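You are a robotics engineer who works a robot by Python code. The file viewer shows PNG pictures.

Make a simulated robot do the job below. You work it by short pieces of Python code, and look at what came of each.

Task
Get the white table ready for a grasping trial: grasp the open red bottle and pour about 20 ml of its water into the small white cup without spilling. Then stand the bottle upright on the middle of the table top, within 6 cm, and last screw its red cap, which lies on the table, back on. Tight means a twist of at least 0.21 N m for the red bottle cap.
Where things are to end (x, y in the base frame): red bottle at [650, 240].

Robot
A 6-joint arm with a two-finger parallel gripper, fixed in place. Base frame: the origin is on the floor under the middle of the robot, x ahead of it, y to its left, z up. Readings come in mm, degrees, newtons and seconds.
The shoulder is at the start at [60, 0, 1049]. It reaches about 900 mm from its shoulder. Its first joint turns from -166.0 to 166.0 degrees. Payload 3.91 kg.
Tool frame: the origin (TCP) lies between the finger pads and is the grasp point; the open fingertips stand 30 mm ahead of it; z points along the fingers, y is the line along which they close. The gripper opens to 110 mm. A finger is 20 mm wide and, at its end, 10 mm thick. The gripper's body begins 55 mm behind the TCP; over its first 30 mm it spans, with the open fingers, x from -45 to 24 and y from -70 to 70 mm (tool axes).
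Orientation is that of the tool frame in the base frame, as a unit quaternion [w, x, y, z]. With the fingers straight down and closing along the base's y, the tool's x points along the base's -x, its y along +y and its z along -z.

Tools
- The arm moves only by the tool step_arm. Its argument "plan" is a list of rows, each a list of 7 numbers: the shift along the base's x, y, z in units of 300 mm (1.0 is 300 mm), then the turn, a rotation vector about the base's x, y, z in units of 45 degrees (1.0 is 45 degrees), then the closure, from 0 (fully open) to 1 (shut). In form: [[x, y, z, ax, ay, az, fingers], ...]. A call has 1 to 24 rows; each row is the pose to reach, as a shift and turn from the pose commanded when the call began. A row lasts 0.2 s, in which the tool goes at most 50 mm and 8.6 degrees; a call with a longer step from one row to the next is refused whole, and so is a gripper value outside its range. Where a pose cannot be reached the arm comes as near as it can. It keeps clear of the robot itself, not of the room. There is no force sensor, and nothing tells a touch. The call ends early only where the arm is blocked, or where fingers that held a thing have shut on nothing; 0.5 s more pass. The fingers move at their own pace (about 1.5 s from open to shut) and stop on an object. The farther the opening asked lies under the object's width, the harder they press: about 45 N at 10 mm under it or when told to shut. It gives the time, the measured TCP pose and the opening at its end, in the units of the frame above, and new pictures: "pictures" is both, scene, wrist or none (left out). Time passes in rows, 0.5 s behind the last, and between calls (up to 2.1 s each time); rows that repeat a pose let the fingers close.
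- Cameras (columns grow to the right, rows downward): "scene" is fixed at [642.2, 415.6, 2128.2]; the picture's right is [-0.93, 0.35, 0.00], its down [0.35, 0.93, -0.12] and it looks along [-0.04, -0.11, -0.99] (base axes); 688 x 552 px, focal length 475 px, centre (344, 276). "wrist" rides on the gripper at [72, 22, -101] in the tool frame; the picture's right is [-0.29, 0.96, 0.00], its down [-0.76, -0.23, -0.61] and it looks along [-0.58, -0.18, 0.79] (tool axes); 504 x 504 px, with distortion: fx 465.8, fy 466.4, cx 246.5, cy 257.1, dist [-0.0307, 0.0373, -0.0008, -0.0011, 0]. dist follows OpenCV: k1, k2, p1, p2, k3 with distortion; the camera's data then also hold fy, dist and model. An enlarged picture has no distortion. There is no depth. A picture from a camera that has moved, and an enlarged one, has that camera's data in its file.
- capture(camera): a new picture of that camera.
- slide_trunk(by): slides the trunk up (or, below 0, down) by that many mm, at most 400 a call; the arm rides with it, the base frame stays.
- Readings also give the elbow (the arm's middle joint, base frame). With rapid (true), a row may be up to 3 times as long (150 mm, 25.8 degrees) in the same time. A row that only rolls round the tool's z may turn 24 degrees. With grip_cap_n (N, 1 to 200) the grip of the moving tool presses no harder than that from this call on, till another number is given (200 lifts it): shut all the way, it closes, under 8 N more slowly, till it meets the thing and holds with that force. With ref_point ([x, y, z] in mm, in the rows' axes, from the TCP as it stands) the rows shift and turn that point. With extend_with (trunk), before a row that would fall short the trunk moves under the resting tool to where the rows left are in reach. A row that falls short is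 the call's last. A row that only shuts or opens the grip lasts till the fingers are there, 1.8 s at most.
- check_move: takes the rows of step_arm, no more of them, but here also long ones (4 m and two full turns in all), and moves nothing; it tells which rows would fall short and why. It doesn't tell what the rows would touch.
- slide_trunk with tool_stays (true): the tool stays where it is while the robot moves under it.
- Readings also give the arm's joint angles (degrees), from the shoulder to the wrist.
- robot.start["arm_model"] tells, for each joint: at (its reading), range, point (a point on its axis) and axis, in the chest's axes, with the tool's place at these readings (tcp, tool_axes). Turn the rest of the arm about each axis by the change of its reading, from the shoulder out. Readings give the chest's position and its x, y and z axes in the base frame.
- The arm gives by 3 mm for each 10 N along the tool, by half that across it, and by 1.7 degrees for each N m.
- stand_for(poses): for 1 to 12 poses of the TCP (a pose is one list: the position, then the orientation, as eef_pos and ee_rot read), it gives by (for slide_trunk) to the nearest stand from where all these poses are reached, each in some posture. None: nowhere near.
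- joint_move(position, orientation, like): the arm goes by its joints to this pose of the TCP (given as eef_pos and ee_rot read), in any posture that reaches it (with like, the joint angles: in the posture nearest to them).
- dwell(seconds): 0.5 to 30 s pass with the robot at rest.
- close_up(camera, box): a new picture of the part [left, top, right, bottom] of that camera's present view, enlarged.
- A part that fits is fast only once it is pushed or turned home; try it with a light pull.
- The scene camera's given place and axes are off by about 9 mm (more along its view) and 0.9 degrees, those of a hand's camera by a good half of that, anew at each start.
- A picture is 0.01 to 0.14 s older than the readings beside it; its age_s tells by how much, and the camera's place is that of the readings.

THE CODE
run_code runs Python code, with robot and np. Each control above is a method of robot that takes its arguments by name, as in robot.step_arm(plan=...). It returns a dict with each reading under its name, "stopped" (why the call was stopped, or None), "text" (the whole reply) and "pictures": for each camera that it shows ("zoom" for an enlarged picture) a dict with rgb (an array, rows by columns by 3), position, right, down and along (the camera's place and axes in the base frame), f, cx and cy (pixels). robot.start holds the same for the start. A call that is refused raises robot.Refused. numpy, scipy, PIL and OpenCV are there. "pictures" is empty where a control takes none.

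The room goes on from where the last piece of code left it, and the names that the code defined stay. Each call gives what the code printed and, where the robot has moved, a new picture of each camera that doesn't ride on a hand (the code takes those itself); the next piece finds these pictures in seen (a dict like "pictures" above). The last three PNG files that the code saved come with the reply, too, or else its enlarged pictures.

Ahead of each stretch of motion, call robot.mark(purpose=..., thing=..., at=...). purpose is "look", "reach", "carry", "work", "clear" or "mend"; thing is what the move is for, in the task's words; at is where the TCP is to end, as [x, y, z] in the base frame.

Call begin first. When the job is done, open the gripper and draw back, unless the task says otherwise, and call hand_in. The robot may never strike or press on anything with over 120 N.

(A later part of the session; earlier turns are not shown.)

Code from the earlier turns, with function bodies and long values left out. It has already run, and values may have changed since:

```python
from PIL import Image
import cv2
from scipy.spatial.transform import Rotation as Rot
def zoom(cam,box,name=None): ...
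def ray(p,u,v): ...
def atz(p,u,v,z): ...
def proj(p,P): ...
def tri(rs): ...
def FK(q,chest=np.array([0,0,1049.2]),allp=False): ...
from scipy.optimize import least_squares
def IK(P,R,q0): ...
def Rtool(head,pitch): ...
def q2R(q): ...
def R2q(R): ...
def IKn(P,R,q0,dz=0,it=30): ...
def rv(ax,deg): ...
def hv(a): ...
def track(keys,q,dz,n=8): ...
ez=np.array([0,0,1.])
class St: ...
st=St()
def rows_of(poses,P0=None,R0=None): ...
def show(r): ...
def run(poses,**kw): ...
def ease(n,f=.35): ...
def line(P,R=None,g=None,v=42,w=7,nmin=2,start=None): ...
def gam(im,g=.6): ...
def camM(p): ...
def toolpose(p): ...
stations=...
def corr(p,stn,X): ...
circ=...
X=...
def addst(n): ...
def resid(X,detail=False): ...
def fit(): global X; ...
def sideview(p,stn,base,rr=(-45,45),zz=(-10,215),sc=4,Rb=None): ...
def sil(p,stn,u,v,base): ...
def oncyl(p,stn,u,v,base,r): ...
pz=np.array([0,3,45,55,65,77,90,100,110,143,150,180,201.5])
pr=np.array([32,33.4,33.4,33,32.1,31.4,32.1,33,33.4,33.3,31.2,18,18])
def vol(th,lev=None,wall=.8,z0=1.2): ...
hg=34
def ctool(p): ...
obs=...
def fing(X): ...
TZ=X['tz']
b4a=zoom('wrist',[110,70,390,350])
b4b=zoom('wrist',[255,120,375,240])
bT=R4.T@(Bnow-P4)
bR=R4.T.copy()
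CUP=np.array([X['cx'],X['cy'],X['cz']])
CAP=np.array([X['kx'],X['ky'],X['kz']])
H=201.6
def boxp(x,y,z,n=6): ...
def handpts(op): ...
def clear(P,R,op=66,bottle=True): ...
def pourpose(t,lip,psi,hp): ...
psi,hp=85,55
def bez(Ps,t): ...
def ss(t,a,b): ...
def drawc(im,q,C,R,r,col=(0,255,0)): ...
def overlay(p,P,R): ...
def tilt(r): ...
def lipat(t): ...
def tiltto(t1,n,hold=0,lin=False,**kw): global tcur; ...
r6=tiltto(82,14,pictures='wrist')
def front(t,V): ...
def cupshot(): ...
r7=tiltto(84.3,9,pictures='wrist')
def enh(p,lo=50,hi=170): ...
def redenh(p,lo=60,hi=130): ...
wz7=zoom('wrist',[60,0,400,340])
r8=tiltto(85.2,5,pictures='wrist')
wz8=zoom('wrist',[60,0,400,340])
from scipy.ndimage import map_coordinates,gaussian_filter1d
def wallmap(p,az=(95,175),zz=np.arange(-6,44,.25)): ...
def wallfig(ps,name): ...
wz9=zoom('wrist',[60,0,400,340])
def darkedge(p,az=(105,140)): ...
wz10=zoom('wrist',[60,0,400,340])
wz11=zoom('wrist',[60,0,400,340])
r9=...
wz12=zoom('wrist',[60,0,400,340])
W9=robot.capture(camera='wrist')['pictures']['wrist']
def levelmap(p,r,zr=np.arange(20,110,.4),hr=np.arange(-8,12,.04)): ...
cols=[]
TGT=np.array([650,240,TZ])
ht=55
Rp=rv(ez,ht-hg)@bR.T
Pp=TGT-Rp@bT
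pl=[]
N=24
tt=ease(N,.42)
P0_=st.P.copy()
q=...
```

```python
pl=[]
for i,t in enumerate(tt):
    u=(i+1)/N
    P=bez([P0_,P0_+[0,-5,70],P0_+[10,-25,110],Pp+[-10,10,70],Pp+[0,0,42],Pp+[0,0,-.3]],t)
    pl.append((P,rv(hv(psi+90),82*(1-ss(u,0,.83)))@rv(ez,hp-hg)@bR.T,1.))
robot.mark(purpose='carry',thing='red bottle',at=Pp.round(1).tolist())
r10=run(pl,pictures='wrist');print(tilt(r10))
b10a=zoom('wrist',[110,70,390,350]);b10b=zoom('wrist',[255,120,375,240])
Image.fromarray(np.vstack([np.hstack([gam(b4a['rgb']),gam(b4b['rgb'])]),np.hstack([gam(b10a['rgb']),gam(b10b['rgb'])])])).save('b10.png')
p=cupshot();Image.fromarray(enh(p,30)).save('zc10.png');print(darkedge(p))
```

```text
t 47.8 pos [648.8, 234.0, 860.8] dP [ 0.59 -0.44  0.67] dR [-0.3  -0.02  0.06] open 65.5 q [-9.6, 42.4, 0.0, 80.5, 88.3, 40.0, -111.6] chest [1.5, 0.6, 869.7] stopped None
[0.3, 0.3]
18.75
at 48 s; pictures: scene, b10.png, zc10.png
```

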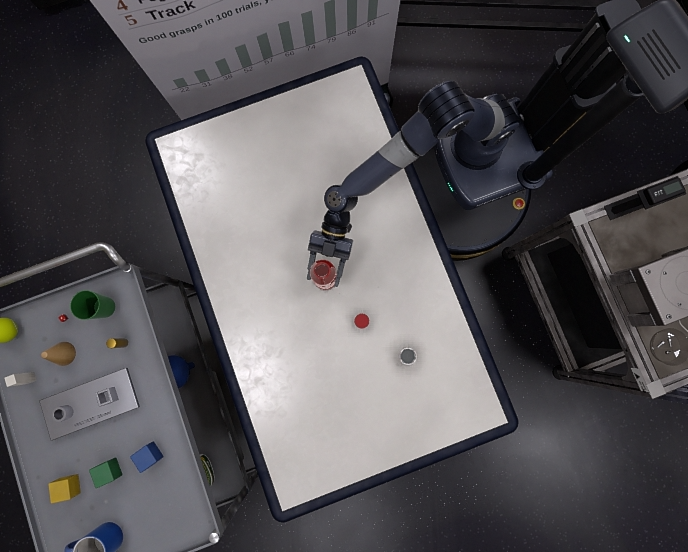

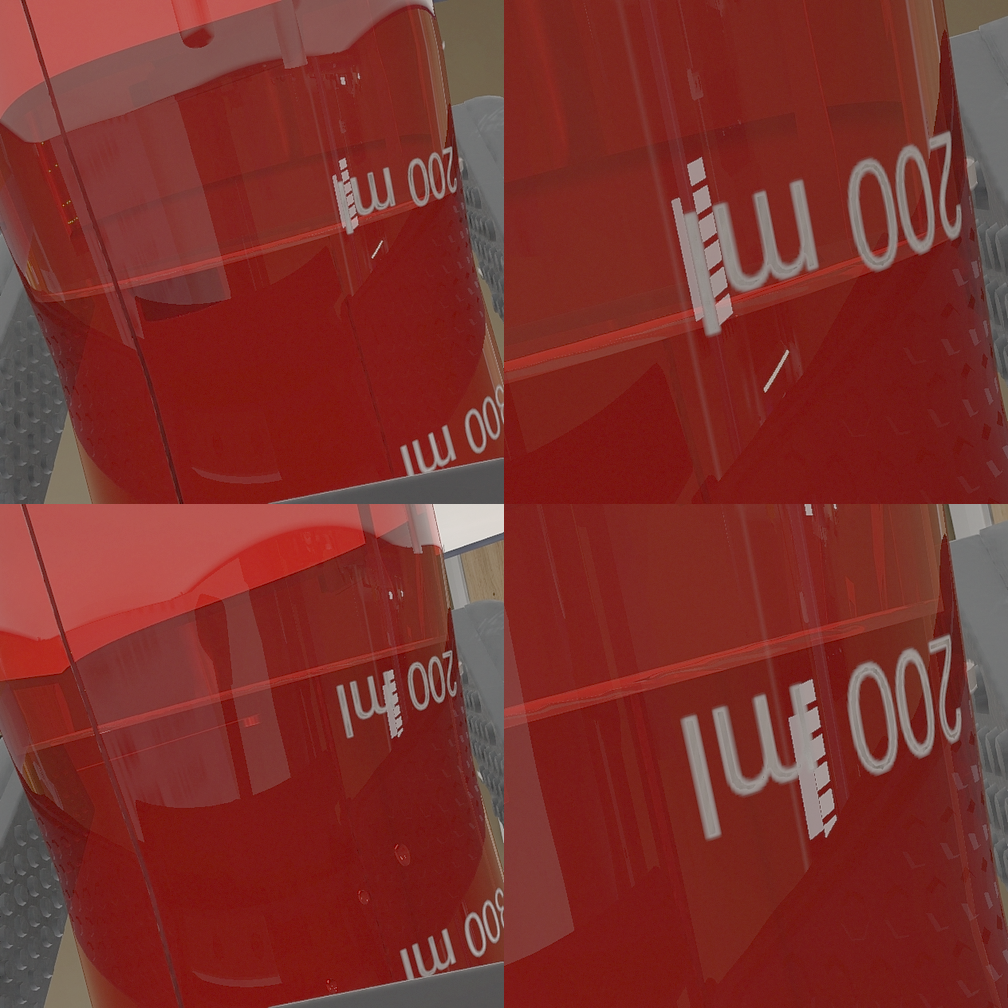

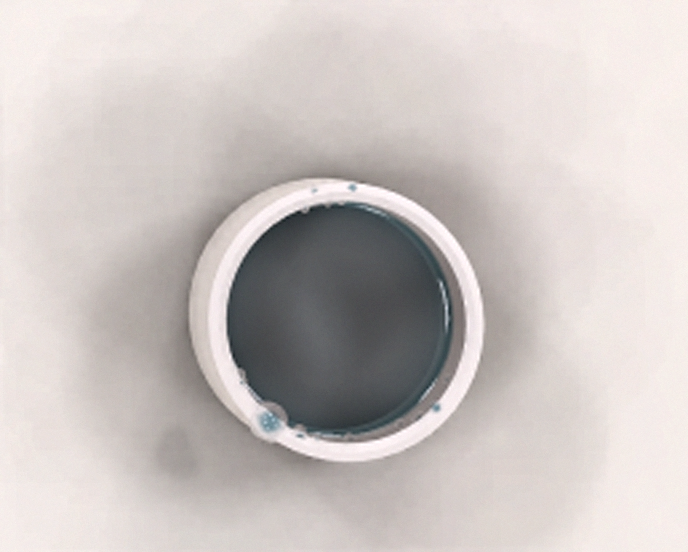

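```python
def hb(p,u,v,r=31.4):
    o,d=ray(ctool(p),u,v);o=bR.T@(o-bT);d=bR.T@d;a=d[:2]@d[:2];b=o[:2]@d[:2];c=o[:2]@o[:2]-r*r;t=(-b-np.sqrt(max(0,b*b-a*c)))/a;return (o+t*d)[2]
h0=[hb(b4b,*a) for a in ((0,372),(150,333),(300,290))];h1=[hb(b10b,*a) for a in ((0,223),(150,182),(300,143))]
print(np.array(h0),np.array(h1),vol(0,np.mean(h0))-vol(0,np.mean(h1)))
# way to the cap
BOT=TGT.copy()
def clearb(P,R,op):
    o={}
    for k,v in handpts(op).items():
        W=v@R.T+P;d=W-BOT;o[k]=int(min(np.hypot(np.maximum(0,np.hypot(d[:,0],d[:,1])-np.interp(d[:,2],pz,np.maximum(pr,21))),np.maximum(0,d[:,2]-H)).min(),W[:,2].min()-TZ))
    return o
ycap=187
Pback=st.P-85*hv(ht)+[0,0,55]
Pc=np.array([CAP[0],CAP[1],TZ+33+55])
pl1=[];q=r10['joint angles'];Ps=st.P.copy()
N=24;tt=ease(N,.25)
for i,t in enumerate(tt):
    u=(i+1)/N
    P=bez([Ps,Ps-130*hv(ht)+[0,0,40],Ps+[-190,-70,150],Pc+[-110,-10,120],Pc+[0,0,70],Pc],t)
    R=Rtool(ht+(ycap-ht)*np.interp(u,[0,.27,.36,.92,1],[0,0,.06,.95,1]),25.4+(90-25.4)*ss(u,.08,.72))
    pl1.append((P,R,.2));q,e=IKn(P,R,q,-180)
    a=np.degrees(Rot.from_matrix(R@(pl1[-2][1] if i else st.R).T).magnitude())
    print(i,P.round(),q.round(),round(e,1),round(a,1),clearb(P,R,90))
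```

```text
[68.57 68.71 68.85] [61.77 61.77 61.88] 20.813291313855444
0 [646. 231. 862.] [ -10.   42.    0.   81.   89.   40. -112.] 0.0 0.1 {'fing': 11, 'body': 14, 'cam': 31, 'wrist': 70}
1 [638. 221. 866.] [  -9.   41.    0.   83.   89.   41. -113.] 0.0 0.0 {'fing': 11, 'body': 26, 'cam': 35, 'wrist': 84}
2 [626. 209. 874.] [  -7.   38.    0.   85.   87.   42. -112.] 0.0 0.9 {'fing': 11, 'body': 43, 'cam': 45, 'wrist': 101}
3 [609. 196. 885.] [  -6.   34.    0.   88.   82.   42. -107.] 0.0 2.3 {'fing': 13, 'body': 64, 'cam': 61, 'wrist': 117}
4 [591. 188. 898.] [  -6.   30.    0.   90.   74.   42. -100.] 0.0 3.5 {'fing': 19, 'body': 84, 'cam': 82, 'wrist': 130}
5 [572. 185. 913.] [ -7.  26.   0.  90.  63.  42. -89.] 0.0 4.5 {'fing': 27, 'body': 96, 'cam': 106, 'wrist': 138}
6 [555. 189. 927.] [ -9.  23.   0.  89.  52.  45. -79.] 0.0 5.6 {'fing': 32, 'body': 96, 'cam': 132, 'wrist': 140}
7 [541. 198. 939.] [-11.  22.   0.  85.  41.  51. -70.] 0.0 6.9 {'fing': 32, 'body': 87, 'cam': 157, 'wrist': 137}
8 [529. 212. 950.] [-14.  22.   0.  80.  33.  58. -65.] 0.0 8.3 {'fing': 34, 'body': 73, 'cam': 168, 'wrist': 130}
9 [522. 229. 958.] [-17.  25.   0.  73.  27.  68. -65.] 0.0 10.8 {'fing': 38, 'body': 60, 'cam': 155, 'wrist': 124}
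10 [518. 249. 963.] [-21.  28.   0.  66.  21.  76. -66.] 0.0 10.7 {'fing': 45, 'body': 56, 'cam': 140, 'wrist': 118}
11 [517. 271. 966.] [-25.  32.   0.  58.  16.  83. -69.] 0.0 10.6 {'fing': 52, 'body': 49, 'cam': 125, 'wrist': 109}
12 [520. 293. 966.] [-28.  37.   0.  50.  12.  89. -73.] 0.0 10.3 {'fing': 61, 'body': 50, 'cam': 109, 'wrist': 100}
13 [526. 314. 963.] [-31.  42.   0.  43.   7.  94. -78.] 0.0 9.9 {'fing': 80, 'body': 66, 'cam': 88, 'wrist': 101}
14 [535. 334. 958.] [-34.  46.   0.  35.   4.  98. -84.] 0.0 9.5 {'fing': 96, 'body': 89, 'cam': 71, 'wrist': 108}
15 [545. 351. 950.] [-36.  51.   0.  28.   1. 101. -91.] 0.0 9.1 {'fing': 111, 'body': 103, 'cam': 61, 'wrist': 116}
16 [557. 365. 940.] [ -36.   55.    0.   22.    0.  103. -100.] 0.0 8.8 {'fing': 111, 'body': 105, 'cam': 56, 'wrist': 113}
17 [569. 376. 928.] [ -37.   60.    0.   15.   -0.  105. -108.] 0.0 8.7 {'fing': 100, 'body': 95, 'cam': 44, 'wrist': 100}
18 [580. 383. 915.] [ -37.   65.    0.    9.   -0.  106. -117.] 0.0 8.7 {'fing': 87, 'body': 81, 'cam': 43, 'wrist': 89}
19 [588. 388. 901.] [ -36.   68.    0.    4.   -0.  108. -126.] 0.0 8.7 {'fing': 77, 'body': 68, 'cam': 56, 'wrist': 82}
20 [594. 389. 888.] [ -36.   70.    0.    3.   -0.  107. -135.] 0.0 8.7 {'fing': 69, 'body': 58, 'cam': 72, 'wrist': 81}
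21 [596. 390. 878.] [ -36.   70.    0.    4.   -0.  106. -144.] 0.0 8.7 {'fing': 65, 'body': 53, 'cam': 83, 'wrist': 84}
22 [597. 390. 871.] [ -36.   70.    0.    6.   -0.  104. -147.] 0.0 3.9 {'fing': 60, 'body': 51, 'cam': 85, 'wrist': 87}
23 [597. 390. 869.] [ -36.   70.    0.    7.   -0.  104. -151.] 0.0 3.4 {'fing': 58, 'body': 52, 'cam': 87, 'wrist': 89}
at 48 s; pictures: none, as the robot has not moved
```

```python
Pback=st.P-95*hv(ht)+[0,0,35];Rback=Rtool(ht,36)
robot.mark(purpose='clear',thing='red bottle',at=Pback.round(1).tolist())
pl=[(st.P,st.R,.15)]+line(Pback,Rback,v=30,start=(st.P,st.R,.15))
print([min(clearb(P,R,93).values()) for P,R,g in pl])
r11=run(pl,pictures='wrist');W11=r11['pictures']['wrist']
Image.fromarray(gam(W11['rgb'])).save('w11.png')
zb11=zoom('scene',[298,255,348,295],'zb11.png')
stations[11]=((st.P+np.array(r11['eef_pos'])+toolpose(W11)[0])/3,toolpose(W11)[1])
print(proj(corr(zb11,'s',X),[BOT+[0,0,181]]),proj(corr(W11,11,X),[BOT+[0,0,181],BOT+[0,0,61]]))
Pc=np.array([CAP[0],CAP[1],TZ+33+38])
pl1=[];q=r11['joint angles'];Ps=st.P.copy()
N=24;tt=ease(N,.3);t2=ease(N,.2)
for i,t in enumerate(tt):
    u=(i+1)/N
    P=bez([Ps,Ps+[-90,0,25],Pc+[-150,-40,70],Pc+[-30,5,45],Pc],t)
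    R=Rtool(ht+(ycap-ht)*t2[i]**1.25,36+54*np.sin(min(1,t2[i]/.8)*np.pi/2))
    g=.15+(.38-.15)*ss(u,.3,.8)
    pl1.append((P,R,g));q,e=IKn(P,R,q,-180)
    a=np.degrees(Rot.from_matrix(R@(pl1[-2][1] if i else st.R).T).magnitude())
    print(i,P.round(),q.round(),round(e,1),round(a,1),clearb(P,R,110*(1-g)),min(min(v) for v in clear(P,R,110*(1-g),False).values()))
print(robot.check_move(plan=rows_of(pl1))['text'])
```

```text
[9, 12, 13, 24, 41, 50]
t 50.1 pos [594.2, 154.6, 895.5] dP [ 0.48 -2.02  0.37] dR [ 0.05  0.15 -0.13] open 93.2 q [-2.5, 29.8, 0.0, 87.8, 65.4, 44.7, -94.4] chest [1.3, 0.5, 869.7] stopped None
[[333.79 210.38]] [[325.25 378.21]
 [266.52 131.49]]
0 [592. 157. 896.] [ -3.  30.   0.  88.  64.  45. -94.] 0.0 0.9 {'fing': 52, 'body': 104, 'cam': 89, 'wrist': 147} 88
1 [585. 157. 897.] [ -3.  29.   0.  87.  59.  46. -90.] 0.0 2.8 {'fing': 51, 'body': 106, 'cam': 96, 'wrist': 145} 89
2 [576. 159. 900.] [ -4.  28.   0.  86.  53.  49. -86.] 0.0 4.6 {'fing': 48, 'body': 106, 'cam': 107, 'wrist': 142} 91
3 [564. 165. 903.] [ -6.  28.   0.  84.  46.  53. -81.] 0.0 6.1 {'fing': 45, 'body': 101, 'cam': 120, 'wrist': 133} 92
4 [551. 174. 906.] [ -8.  27.   0.  82.  39.  57. -78.] 0.0 6.9 {'fing': 39, 'body': 88, 'cam': 134, 'wrist': 120} 95
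5 [538. 187. 909.] [-11.  27.   0.  79.  33.  62. -76.] 0.0 7.1 {'fing': 34, 'body': 70, 'cam': 148, 'wrist': 106} 97
6 [527. 204. 911.] [-14.  28.   0.  77.  28.  66. -75.] 0.0 7.3 {'fing': 33, 'body': 53, 'cam': 158, 'wrist': 94} 98
7 [518. 223. 912.] [-18.  29.   0.  73.  23.  70. -74.] 0.0 7.3 {'fing': 36, 'body': 44, 'cam': 145, 'wrist': 88} 99
8 [511. 243. 913.] [-21.  31.   0.  70.  19.  73. -74.] 0.0 7.4 {'fing': 43, 'body': 47, 'cam': 131, 'wrist': 86} 100
9 [508. 264. 912.] [-25.  33.   0.  66.  15.  77. -75.] 0.0 7.4 {'fing': 48, 'body': 45, 'cam': 118, 'wrist': 80} 99
10 [508. 284. 911.] [-28.  36.   0.  61.  12.  80. -78.] 0.0 7.4 {'fing': 59, 'body': 45, 'cam': 106, 'wrist': 69} 98
11 [510. 304. 909.] [-31.  39.   0.  56.   9.  83. -81.] 0.0 7.4 {'fing': 74, 'body': 57, 'cam': 87, 'wrist': 66} 94
12 [515. 322. 906.] [-33.  42.   0.  51.   6.  86. -85.] 0.0 7.3 {'fing': 91, 'body': 77, 'cam': 67, 'wrist': 72} 84
13 [522. 338. 903.] [-35.  45.   0.  46.   4.  88. -90.] 0.0 7.3 {'fing': 91, 'body': 98, 'cam': 51, 'wrist': 85} 74
14 [530. 353. 898.] [-36.  49.   0.  41.   2.  90. -95.] 0.0 7.4 {'fing': 86, 'body': 109, 'cam': 45, 'wrist': 97} 68
15 [541. 365. 893.] [ -37.   52.    0.   36.    1.   92. -102.] 0.0 7.4 {'fing': 81, 'body': 109, 'cam': 46, 'wrist': 99} 62
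16 [552. 375. 887.] [ -37.   55.    0.   31.    0.   94. -109.] 0.0 7.5 {'fing': 76, 'body': 100, 'cam': 41, 'wrist': 92} 56
17 [564. 382. 880.] [ -37.   59.    0.   26.   -0.   95. -117.] 0.0 7.5 {'fing': 69, 'body': 84, 'cam': 42, 'wrist': 85} 50
18 [574. 387. 873.] [ -37.   62.    0.   21.   -0.   97. -124.] 0.0 7.6 {'fing': 62, 'body': 69, 'cam': 52, 'wrist': 80} 43
19 [583. 389. 867.] [ -37.   65.    0.   17.   -0.   98. -132.] 0.0 7.7 {'fing': 55, 'body': 58, 'cam': 64, 'wrist': 80} 37
20 [590. 390. 861.] [ -36.   67.    0.   14.   -0.   99. -140.] 0.0 7.1 {'fing': 49, 'body': 53, 'cam': 75, 'wrist': 83} 33
21 [594. 390. 856.] [ -36.   68.    0.   13.   -0.  100. -146.] 0.0 5.8 {'fing': 45, 'body': 51, 'cam': 79, 'wrist': 86} 28
22 [596. 390. 853.] [ -36.   68.    0.   12.   -0.  100. -150.] 0.0 3.7 {'fing': 42, 'body': 52, 'cam': 81, 'wrist': 89} 26
23 [597. 390. 852.] [ -36.   69.    0.   12.   -0.  100. -151.] 0.0 1.3 {'fing': 41, 'body': 52, 'cam': 81, 'wrist': 89} 25
every row is in reach
at 50 s; pictures: scene, w11.png, zb11.png
```

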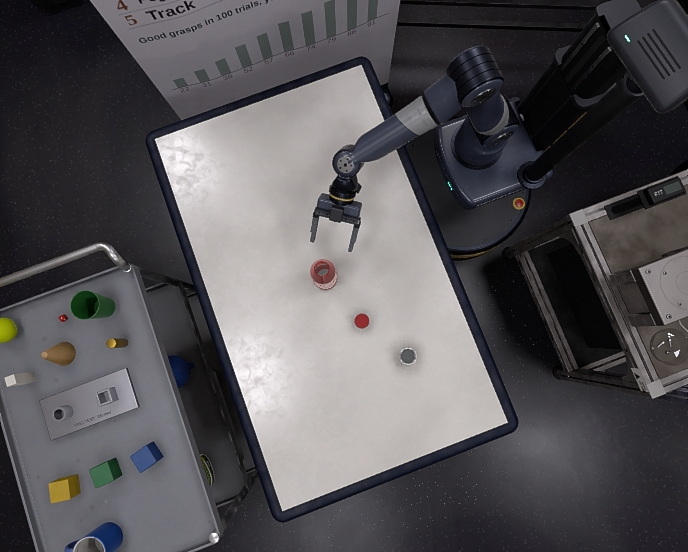

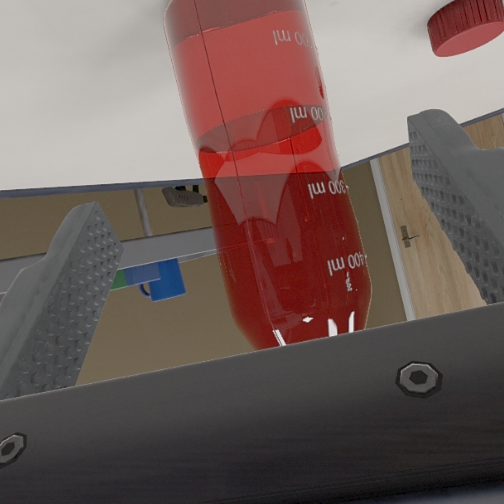

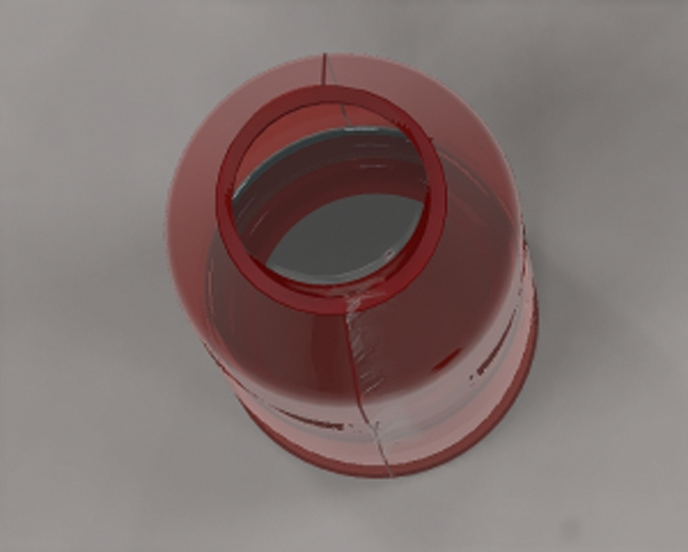

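```python
BOTs=atz(corr(zb11,'s',X),331.3,200,X['colz']);print(BOTs)
robot.mark(purpose='reach',thing='red bottle cap',at=[round(CAP[0],1),round(CAP[1],1),round(TZ+34,1)])
r12=run(pl1,pictures='wrist');W12=r12['pictures']['wrist']
Image.fromarray(gam(W12['rgb'])).save('w12.png')
stations[12]=((st.P+np.array(r12['eef_pos'])+toolpose(W12)[0])/3,toolpose(W12)[1])
uv=proj(corr(W12,12,X),[CAP-[0,0,9]])[0];print(uv)
k12=zoom('wrist',[uv[0]-75,max(0,uv[1]-75),uv[0]+75,max(0,uv[1]-75)+150])
im=gam(k12['rgb']).copy();q_=corr(k12,12,X);drawc(im,q_,CAP,np.eye(3),20.6);drawc(im,q_,CAP-[0,0,19.2],np.eye(3),20.6);Image.fromarray(im).save('k12.png')
```

```text
[649.7  238.   961.92]
t 55.2 pos [598.1, 388.1, 851.5] dP [ 0.99 -2.04 -0.42] dR [-0.34 -0.02  0.11] open 69.0 q [-35.9, 68.1, 0.0, 12.6, -0.2, 99.3, -151.3] chest [1.5, 1.2, 869.7] stopped None
[249.33 149.88]
at 55 s; pictures: scene, w12.png, k12.png
```

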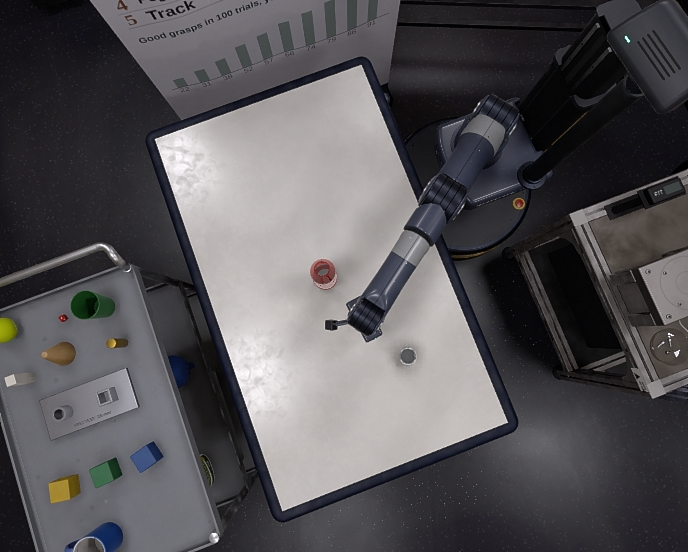

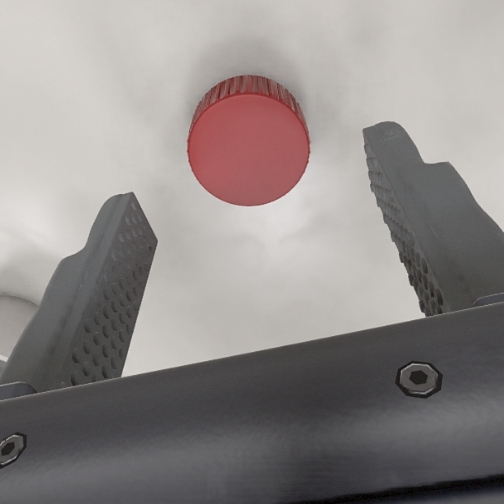

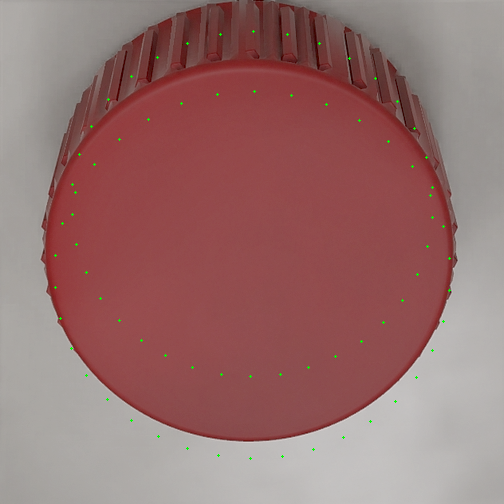

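```python
k12b=zoom('wrist',[169,62,329,222])
from scipy.ndimage import label,binary_fill_holes
def edgefit(p,stn,C,r,angs,search=40,sign=None):
    # red/non-red silhouette points along the normals of a projected circle
    q=corr(p,stn,X);im=p['rgb'].astype(float);red=(im[...,0]-im[...,1])/(im.sum(2)+1);out=[]
    for a in np.radians(angs):
        e=proj(q,[C+r*np.array([np.cos(b),np.sin(b),0]) for b in (a-.01,a,a+.01)]);t=e[2]-e[0];n=np.array([t[1],-t[0]])/np.linalg.norm(t)
        if n@(e[1]-proj(q,[C])[0])<0:n=-n
        s_=np.arange(-search,search,.5);pts=e[1]+s_[:,None]*n;v=map_coordinates(red,[pts[:,1],pts[:,0]],order=1,mode='nearest')
        out.append(tuple(pts[np.argmin(np.gradient(gaussian_filter1d(v,2)))]))
    return out
azc=np.degrees(np.arctan2(*(corr(k12b,12,X)['position']-CAP)[1::-1]))
e1=edgefit(k12b,12,CAP,20.6,azc+180+np.arange(-70,71,14));e2=edgefit(k12b,12,CAP-[0,0,19.2],20.6,azc+np.arange(-50,51,10))
im=gam(k12b['rgb']).copy()
for e in e1+e2: cv2.circle(im,(int(e[0]),int(e[1])),2,(0,255,0),-1)
circ['capT2']=('kx','ky','kz','kr')
addst(12)
obs+=[(k12b,12,'capT',e1[::2]),(k12b,12,'capB',e2[::2]),(k12,12,'capT',[(252,60),(130,103),(375,105)])]
fit();resid(X,True);Image.fromarray(im).save('k12.png')
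print({k:round(v,2) for k,v in X.items() if k[0]=='p'})
```

```text
kx 598.48±0.44, ky 390.45±0.37, kz 799.33±0.80, kr 20.72±0.10, tz 780.37±0.81, cx 515.57±0.54, cy 525.76±0.48, cz 815.00±0.82, cri 20.46±0.07, cro 23.61±0.08, crb 22.86±0.31, bx 775.26±0.68, by 459.32±0.52, colz 961.60±0.77, colr 21.02±0.10, mz 982.25±0.75, mr 17.75±0.17, br0 31.49±0.58, wz0 848.31±0.82, wr0 31.24±0.15, wx -5.21±0.45, sx -4.27±4.76, wy -2.45±0.30, sy -3.21±3.25, wz 3.20±0.75, sz 9.68±2.67, wa 0.23±0.08, sa -0.36±0.14, wb 0.55±0.08, sb -0.85±0.21, wc -0.11±0.07, sc 0.06±0.14, fw -0.30±0.12, fh 0.94±0.34, fz -0.76±0.86
cost 199.5341078850031
2 capT [-0.7  0.5  1.   2.4  6.4  2.9  7.   3.5]
2 capB [-2.5 -0.3 -1.8 -0.6 -2.6]
0 capT [-0.7  0.7 -0.3  0.1  0.3  0.3]
0 capB [-0.9 -0.6 -0.3]
2 cupI [-0.8 -0.6  1.1  0.1  0.8 -0.3  2.6  3.3]
2 cupO [ 0.6  0.1  1.9  1.6 -1.8]
0 cupI [-0.8 -1.1  0.5  0.1 -1.  -0.4]
0 cupO [-0.2 -0.3  0.6 -1.8]
0 cupB [-0.7  0.6  0.3 -0.3]
s cupI [-0.6 -1.2 -0.7 -0.4]
s cupO [-0.2 -0.7 -0.7 -0.4]
s capT [-4.1  0.6  0.2 -2.8]
s col [-0.6 -0.4  0.6  0.7]
s base [-4.2 -2.4 -0.6]
1 col [-0.7 -0.3 -2.8 -1.8]
2 col [0.3 0.5 1.1 0.6]
2 mouth [-2.  -0.5 -1.5 -1.6]
1 mouth [-0.2  0.3  1.   1.8]
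2 base [1.9 2.5 1.4 3.4]
2 wat [ 0.5 -0.4  1.1  1.5 -0.9  0.1]
3 col [-0.5 -0.1]
3 wat [-2.5 -1.7  4.1 -1.   7.5  0.4  3.   2.4]
12 capT [-1.4  0.1  0.6 -0.  -0.3 -1.3]
12 capB [ 5.2 13.  -8.  46.2 -6.9 23.9]
12 capT [-6.1  0.4 -2.4]
{'p0x': np.float64(0.14), 'p0y': np.float64(0.15), 'p0z': np.float64(-0.01), 'p0a': np.float64(-0.02), 'p0b': np.float64(-0.05), 'p0c': np.float64(0.08), 'p1x': np.float64(0.05), 'p1y': np.float64(-0.09), 'p1z': np.float64(0.0), 'p1a': np.float64(-0.01), 'p1b': np.float64(0.01), 'p1c': np.float64(-0.02), 'p2x': np.float64(0.17), 'p2y': np.float64(0.02), 'p2z': np.float64(0.57), 'p2a': np.float64(-0.07), 'p2b': np.float64(0.06), 'p2c': np.float64(-0.01), 'p3x': np.float64(0.05), 'p3y': np.float64(-0.45), 'p3z': np.float64(-0.81), 'p3a': np.float64(0.04), 'p3b': np.float64(-0.03), 'p3c': np.float64(-0.02), 'p12x': np.float64(-0.31), 'p12y': np.float64(0.23), 'p12z': np.float64(0.1), 'p12a': np.float64(-0.01), 'p12b': np.float64(-0.03), 'p12c': np.float64(0.0)}
at 55 s; pictures: k12.png
```

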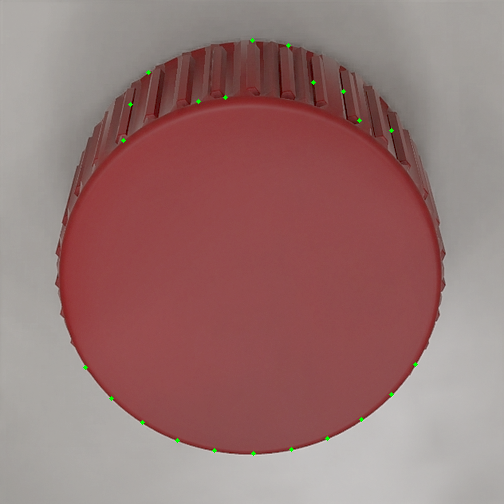

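```python
obs[-2]=(k12b,12,'capB',[(252,41),(288,45),(149,73),(200,48),(350,74)])
fit()
TZ=X['tz'];CAP=np.array([X['kx'],X['ky'],X['kz']])
Pk=np.array([CAP[0],CAP[1],TZ+34.8])
r13=run(line(Pk,g=.48,v=14)+[(Pk,st.R,.52),(Pk,st.R,1.)],pictures='wrist',grip_cap_n=200)
W13=r13['pictures']['wrist'];Image.fromarray(gam(W13['rgb'])).save('w13.png')
k13=zoom('wrist',[140,110,380,350]);Image.fromarray(gam(k13['rgb'])).save('k13.png')
```

```text
kx 598.99±0.44, ky 390.50±0.39, kz 800.29±0.77, kr 20.63±0.09, tz 780.97±0.79, cx 516.32±0.54, cy 525.58±0.49, cz 815.47±0.82, cri 20.43±0.07, cro 23.57±0.08, crb 22.85±0.31, bx 775.62±0.70, by 459.32±0.54, colz 962.09±0.74, colr 20.96±0.09, mz 982.69±0.73, mr 17.73±0.17, br0 31.32±0.60, wz0 848.95±0.78, wr0 31.19±0.16, wx -5.54±0.44, sx -4.24±4.85, wy -2.56±0.30, sy -2.97±3.35, wz 4.33±0.75, sz 8.53±2.71, wa 0.26±0.08, sa -0.37±0.15, wb 0.44±0.08, sb -0.88±0.21, wc -0.12±0.07, sc 0.08±0.14, fw -0.37±0.12, fh 0.46±0.33, fz -0.86±0.88
cost 83.74351624454997
t 57.6 pos [600.1, 390.3, 815.1] dP [ 1.11 -0.2  -0.67] dR [-0.25  0.33 -0.  ] open 40.3 q [-35.8, 68.9, 0.0, 17.2, 0.0, 94.2, -151.3] chest [1.5, 1.2, 869.7] stopped None
at 58 s; pictures: scene, w13.png, k13.png
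```

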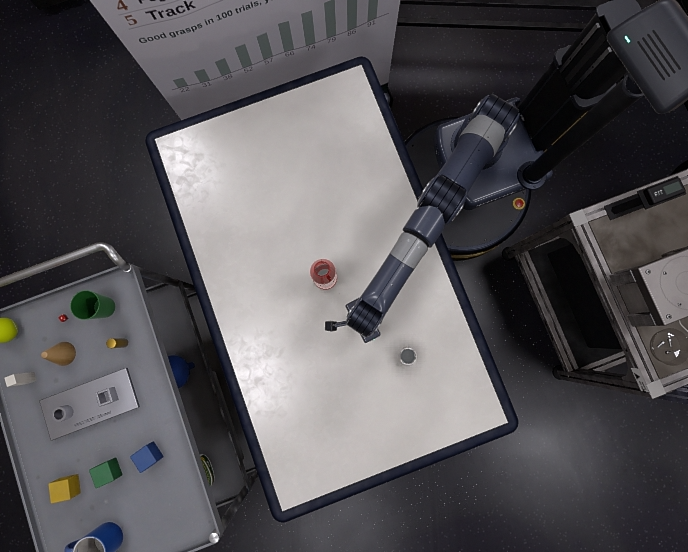

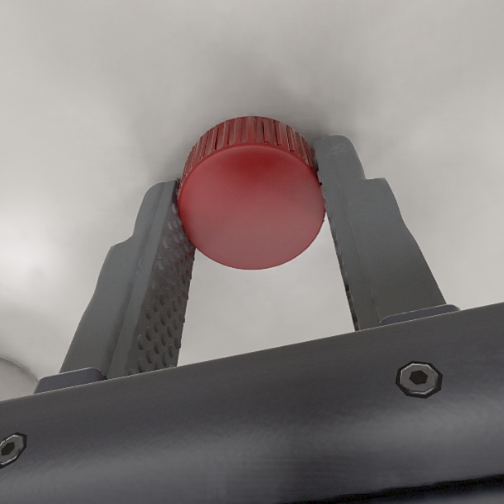

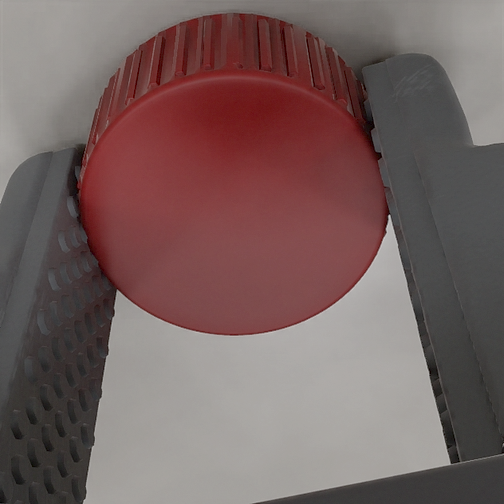

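```python
def cres(q,C,r,pts,R=np.eye(3)):
    th_=np.linspace(0,2*np.pi,361);E=proj(q,C+r*np.outer(np.cos(th_),R[:,0])+r*np.outer(np.sin(th_),R[:,1]))
    pts=np.array(pts,float);mid=(E[1:]+E[:-1])/2;T=np.diff(E,axis=0);T/=np.linalg.norm(T,axis=1)[:,None]
    i=np.argmin(((pts[:,None]-mid[None])**2).sum(2),1);d=pts-mid[i];return d[:,0]*T[i,1]-d[:,1]*T[i,0]
stations[13]=((st.P+np.array(r13['eef_pos'])+toolpose(W13)[0])/3,toolpose(W13)[1])
e1=edgefit(k13,13,CAP,20.6,azc+180+np.arange(-45,61,15),20)
qt=ctool(k13)
f=lambda c:np.r_[cres(qt,c,20.55,e1+[(234,69),(130,104),(340,108)]),cres(qt,c+[0,0,19.3],20.6,[(232,13),(160,34),(310,35)])]
rr=least_squares(f,[0,0,15.]);capT_=rr.x;print(capT_,rr.fun.round(1),stations[13][1].T@(CAP-stations[13][0]))
BOTs=atz(corr(zb11,'s',X),331.3,200,X['colz']);MZ=X['mz'];print(BOTs,MZ)
Ph=np.array([BOTs[0],BOTs[1],MZ+34.5+16])
robot.mark(purpose='carry',thing='red bottle cap',at=[round(BOTs[0],1),round(BOTs[1],1),round(MZ+22,1)])
r14=robot.slide_trunk(by=232);st.P=st.P+[0,0,232];show(r14)
yaw0=186
pl=line(Ph,Rtool(yaw0,90),v=34)
z0_=st.P[2];pl=[(np.r_[P[:2],z0_+(Ph[2]-z0_)*ss((i+1)/len(pl),.4,1)],R,g) for i,(P,R,g) in enumerate(pl)]
print(robot.check_move(plan=rows_of(pl))['text'])
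if abs(r14['eef_pos'][2]-st.P[2])<4 and r14['opening']>38:
    r15=run(pl,pictures='wrist');W15=r15['pictures']['wrist'];Image.fromarray(gam(W15['rgb'])).save('w15.png')
    k15=zoom('wrist',[150,20,350,220]);Image.fromarray(gam(k15['rgb'])).save('k15.png')
```

```text
[ 0.36 -0.15 15.13] [-0.2 -0.5  0.1 -0.   0.2  0.3  0.3  0.5  1.9  1.3 -0.5 -0.1 -1.6 -1.1] [-0.45  0.29 14.89]
[651.4  238.48 962.09] 982.6945206944465
t 60.7 pos [600.2, 390.2, 1046.4] dP [ 1.21 -0.3  -1.37] dR [-0.25  0.33 -0.  ] open 40.2 q [-35.9, 68.8, 0.0, 17.5, 0.0, 94.0, -151.3] chest [0.9, 1.1, 1100.9] stopped None
every row is in reach
t 62.5 pos [651.8, 238.3, 1033.5] dP [ 0.4  -0.18  0.31] dR [-0.45 -0.14  0.07] open 40.2 q [-22.0, 61.6, 0.0, 34.1, -0.3, 84.4, -164.1] chest [1.0, 0.6, 1100.9] stopped None
at 63 s; pictures: scene, w15.png, k15.png
```

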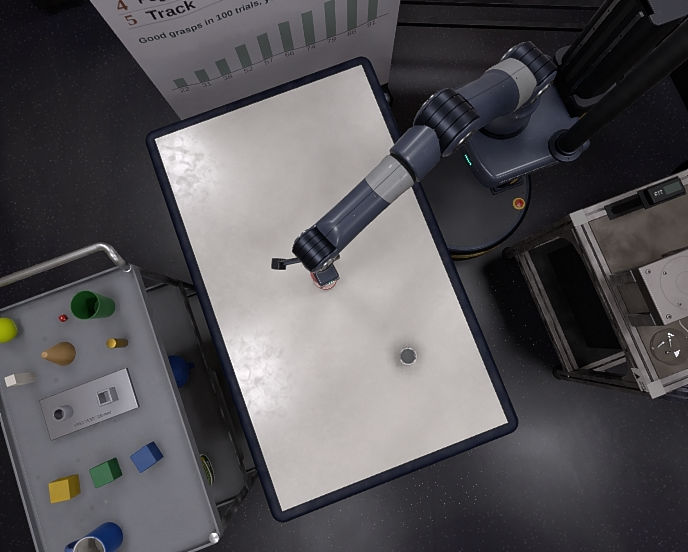

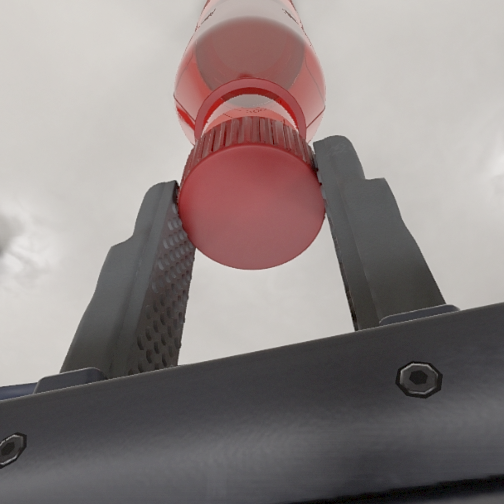

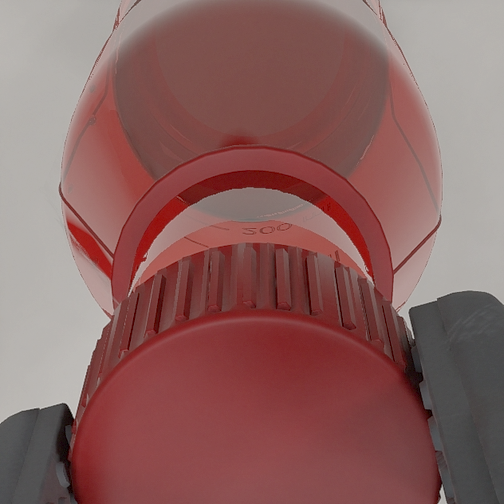

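```python
k15b=zoom('wrist',[188,55,314,181])
stations[15]=((st.P+np.array(r15['eef_pos'])+toolpose(W15)[0])/3,toolpose(W15)[1])
q15=corr(k15,15,X)
ptsC=[(250,145),(112,290),(394,280),(157,180),(347,183),(200,155),(300,153),(126,222),(380,224)]
rr=least_squares(lambda c:cres(q15,np.array([c[0],c[1],X['colz']-.5]),21,ptsC),BOTs[:2]);print(rr.x,rr.fun.round(1))
r3_=least_squares(lambda c:cres(q15,c,21,ptsC),BOTs);print(r3_.x,r3_.fun.round(1))
BN=rr.x
im=gam(k15b['rgb']).copy();q_=corr(k15b,15,X)
drawc(im,q_,np.r_[BN,X['colz']],np.eye(3),21);drawc(im,q_,np.r_[BN,MZ],np.eye(3),17.8,(0,0,255))
Image.fromarray(np.hstack([gam(k15b['rgb']),im])).save('k15.png')
P,R=stations[15];print('cap bottom centre',P+R@(capT_+[0,0,19.3]),'cmd',st.P)
```

```text
[652.11 238.97] [-0.1 -0.9 -2.4 -1.   1.8  0.  -0.1 -0.  -0.5]
[652.53 238.9  963.25] [-0.5  0.5 -1.1 -0.9  1.9 -0.2 -0.3  0.6  0.2]
cap bottom centre [652.33 238.77 998.95] cmd [ 651.4   238.48 1033.19]
at 63 s; pictures: k15.png
```

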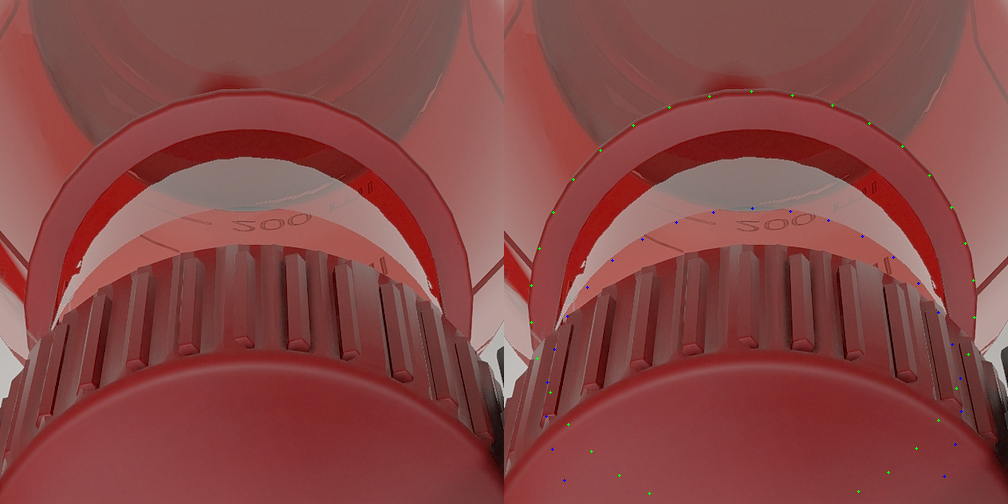

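```python
Ps_=np.array([651.4,238.7,1002.])
r16=run(line(Ps_,v=7),pictures='wrist');W16=r16['pictures']['wrist'];Image.fromarray(gam(W16['rgb'])).save('w16.png')
k16=zoom('wrist',[170,70,340,240])
def ov(p):
    im=gam(p['rgb']).copy();qt=ctool(p);drawc(im,qt,capT_,np.eye(3),20.55,(255,255,0))
    for dz,col in ((0,(255,255,0)),(5,(0,255,0)),(10,(0,0,255))):
        E=proj(qt,[capT_+[21*np.cos(a),21*np.sin(a),19.3+dz] for a in np.radians(np.arange(-40,81,10))])
        for e in E: cv2.circle(im,(int(round(e[0])),int(round(e[1]))),1,col,-1)
    return im
Image.fromarray(ov(k16)).save('k16.png')
def fkz(r): return FK(r['joint angles'],np.array([0,0,r['chest position'][2]]))[0]
print(fkz(r15)-r15['eef_pos'],fkz(r16)-r16['eef_pos'],toolpose(W16)[0])
```

```text
t 64.2 pos [652.3, 238.7, 1005.6] dP [0.9 0.  3.6] dR [-0.11 -0.12  0.07] open 40.2 q [-21.9, 62.9, 0.0, 36.3, -0.1, 80.7, -164.2] chest [1.0, 0.5, 1101.2] stopped None
[-0.69 -1.75 -0.92] [-0.41 -2.23  0.18] [ 651.95  238.71 1006.15]
at 64 s; pictures: scene, w16.png, k16.png
```

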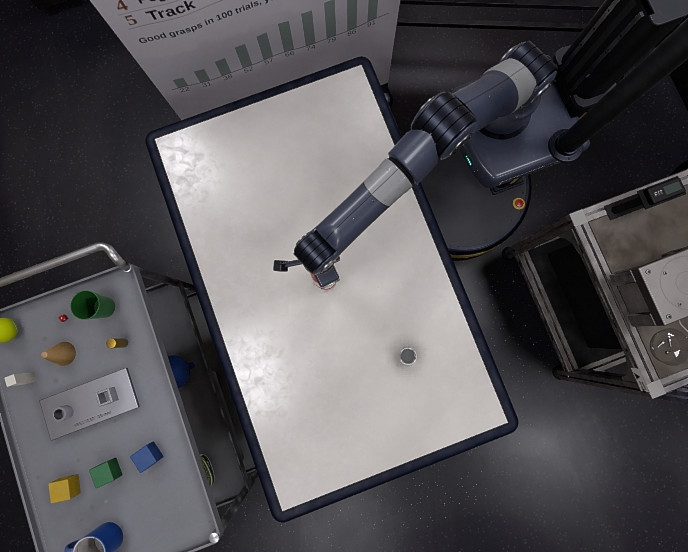

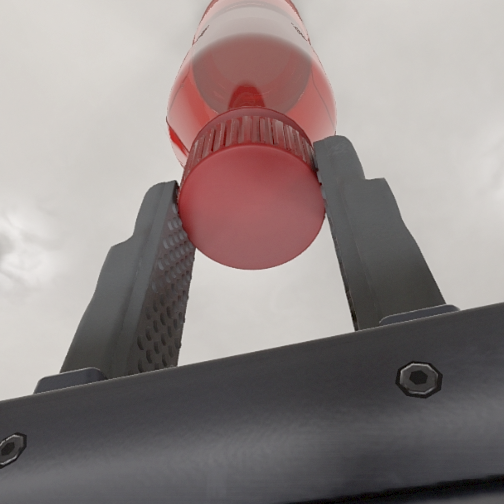

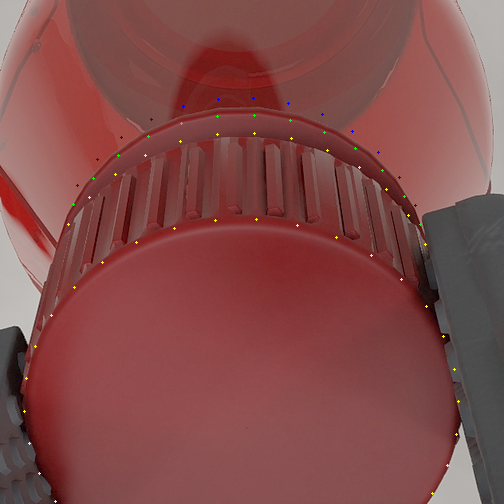

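```python
yaw=186.
def turn(dyaw,z1,n=24,f=.15,**kw):
    global yaw
    z0=st.P[2];pl=[(np.r_[st.P[:2],z0+(z1-z0)*t],Rtool(yaw-dyaw*t,90),st.g) for t in ease(n,f)]
    r=run(pl,pictures='wrist',**kw);yaw-=dyaw;return r
def unwrap(p,zr=np.arange(176,20,-.5),az=np.arange(0,360,.4)):
    q=corr(p,None,X);A,Zz=np.meshgrid(np.radians(az),zr);r=np.interp(Zz,pz,pr)
    Pw=np.stack([BN[0]+r*np.cos(A),BN[1]+r*np.sin(A),TZ+Zz],-1);uv=proj(q,Pw.reshape(-1,3)).astype(np.float32)
    im=cv2.remap(gam(p['rgb']),uv[:,0].reshape(A.shape),uv[:,1].reshape(A.shape),cv2.INTER_CUBIC)
    for a in range(0,360,20): cv2.putText(im,'|%d'%a,(int(a/.4)-1,12),0,.4,(0,0,255))
    return im
u16=zoom('wrist',[150,0,350,200]);zb16=zoom('scene',[298,255,348,295])
robot.mark(purpose='work',thing='red bottle cap, screw it on',at=[651.4,238.7,1000])
r17=turn(165,999)
u17=zoom('wrist',[150,0,350,200]);k17=zoom('wrist',[170,70,340,240]);zb17=zoom('scene',[298,255,348,295])
Image.fromarray(np.hstack([ov(k16),ov(k17)])).save('k17.png')
Image.fromarray(np.vstack([unwrap(k15),unwrap(u16),unwrap(u17)])).save('u17.png')
Image.fromarray(np.hstack([zb16['rgb'],zb17['rgb']])).save('zb17.png')
print(fkz(r16),fkz(r17))
```

```text
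t 69.3 pos [652.0, 238.7, 1003.4] dP [0.6 0.  4.4] dR [-0.23 -0.04  0.2 ] open 40.2 q [-22.0, 63.1, 0.0, 36.1, -0.2, 80.7, 0.8] chest [0.8, 0.4, 1101.1] stopped None
[ 651.89  236.47 1005.78] [ 652.25  237.33 1004.59]
at 69 s; pictures: scene, k17.png, u17.png, zb17.png
```

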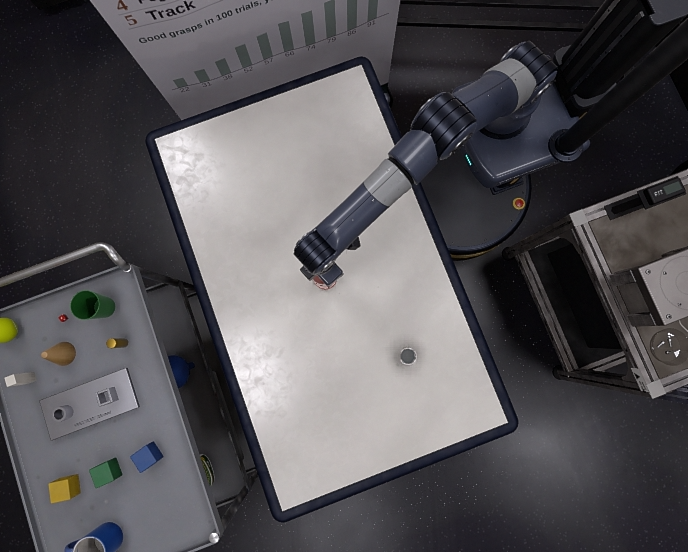

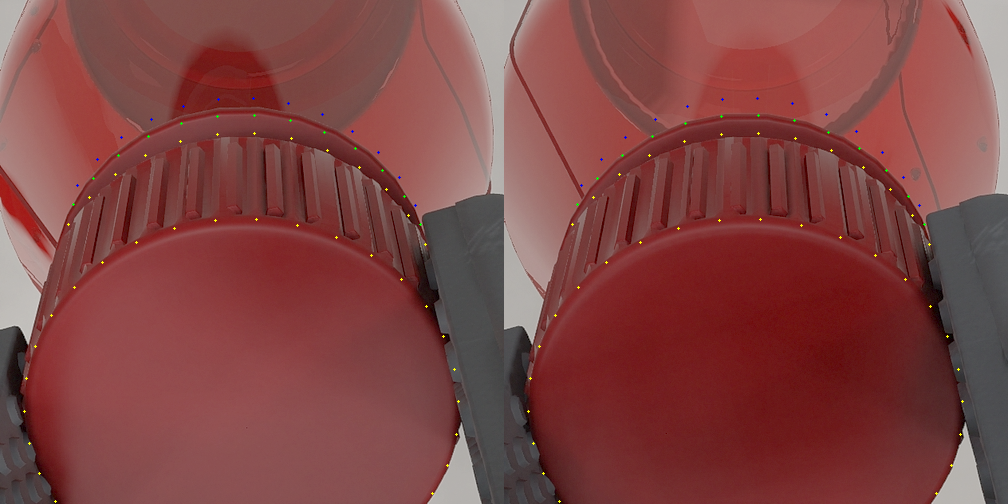

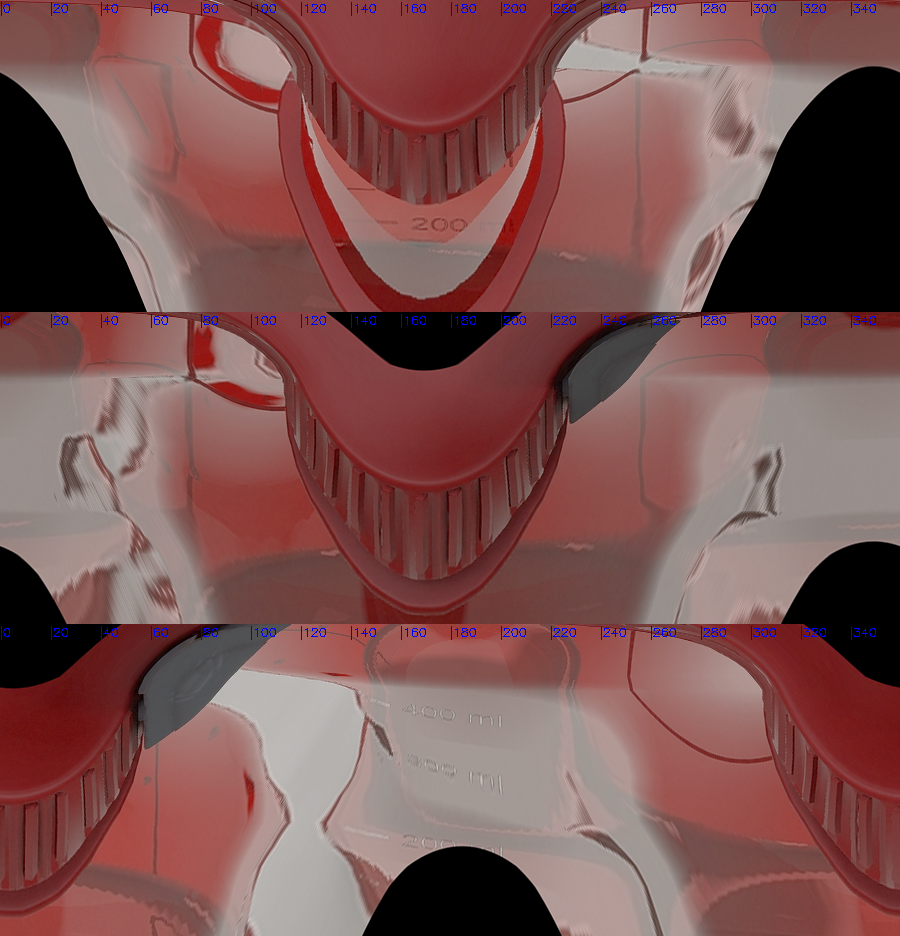

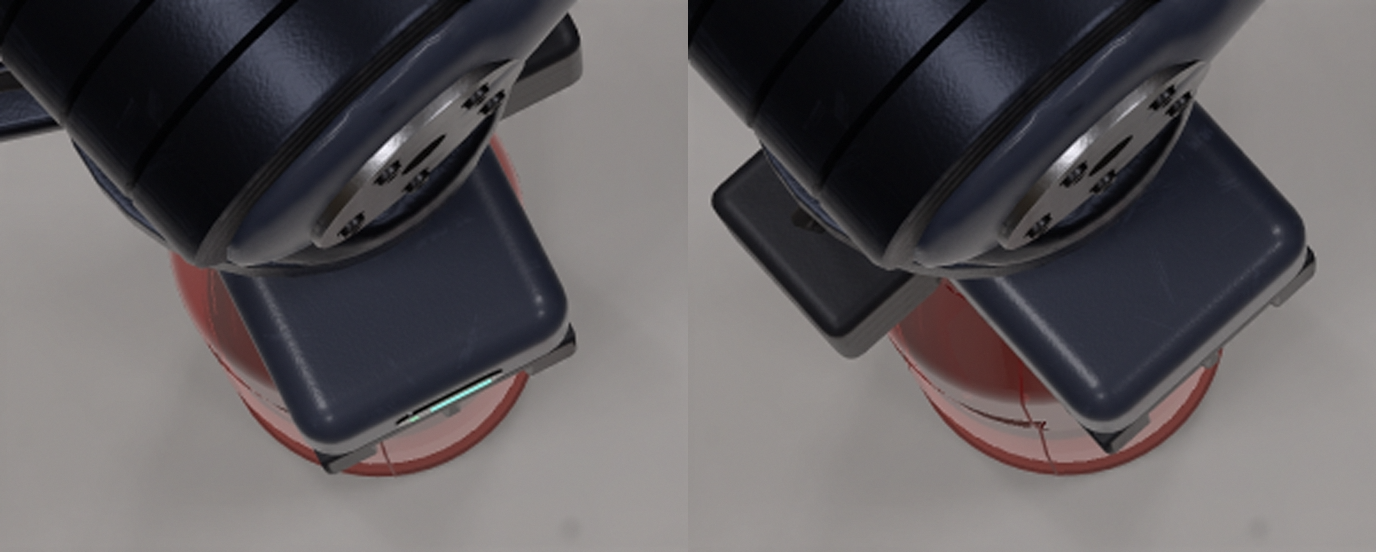

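```python
r18=turn(160,995)
u18=zoom('wrist',[150,0,350,200]);k18=zoom('wrist',[170,70,340,240]);zb18=zoom('scene',[298,255,348,295])
Image.fromarray(np.hstack([ov(k17),ov(k18)])).save('k17.png')
Image.fromarray(np.vstack([unwrap(u16),unwrap(u17),unwrap(u18)])).save('u17.png')
Image.fromarray(np.hstack([zb17['rgb'],zb18['rgb']])).save('zb17.png')
print(fkz(r16),fkz(r17),fkz(r18))
```

```text
t 74.3 pos [652.0, 239.4, 1001.9] dP [0.6 0.7 6.9] dR [-0.07 -0.15  0.33] open 40.2 q [-21.9, 63.2, 0.0, 36.2, 0.0, 80.4, 160.6] chest [0.5, 0.4, 1101.1] stopped None
[ 651.89  236.47 1005.78] [ 652.25  237.33 1004.59] [ 652.72  237.18 1002.91]
at 74 s; pictures: scene, k17.png, u17.png, zb17.png
```

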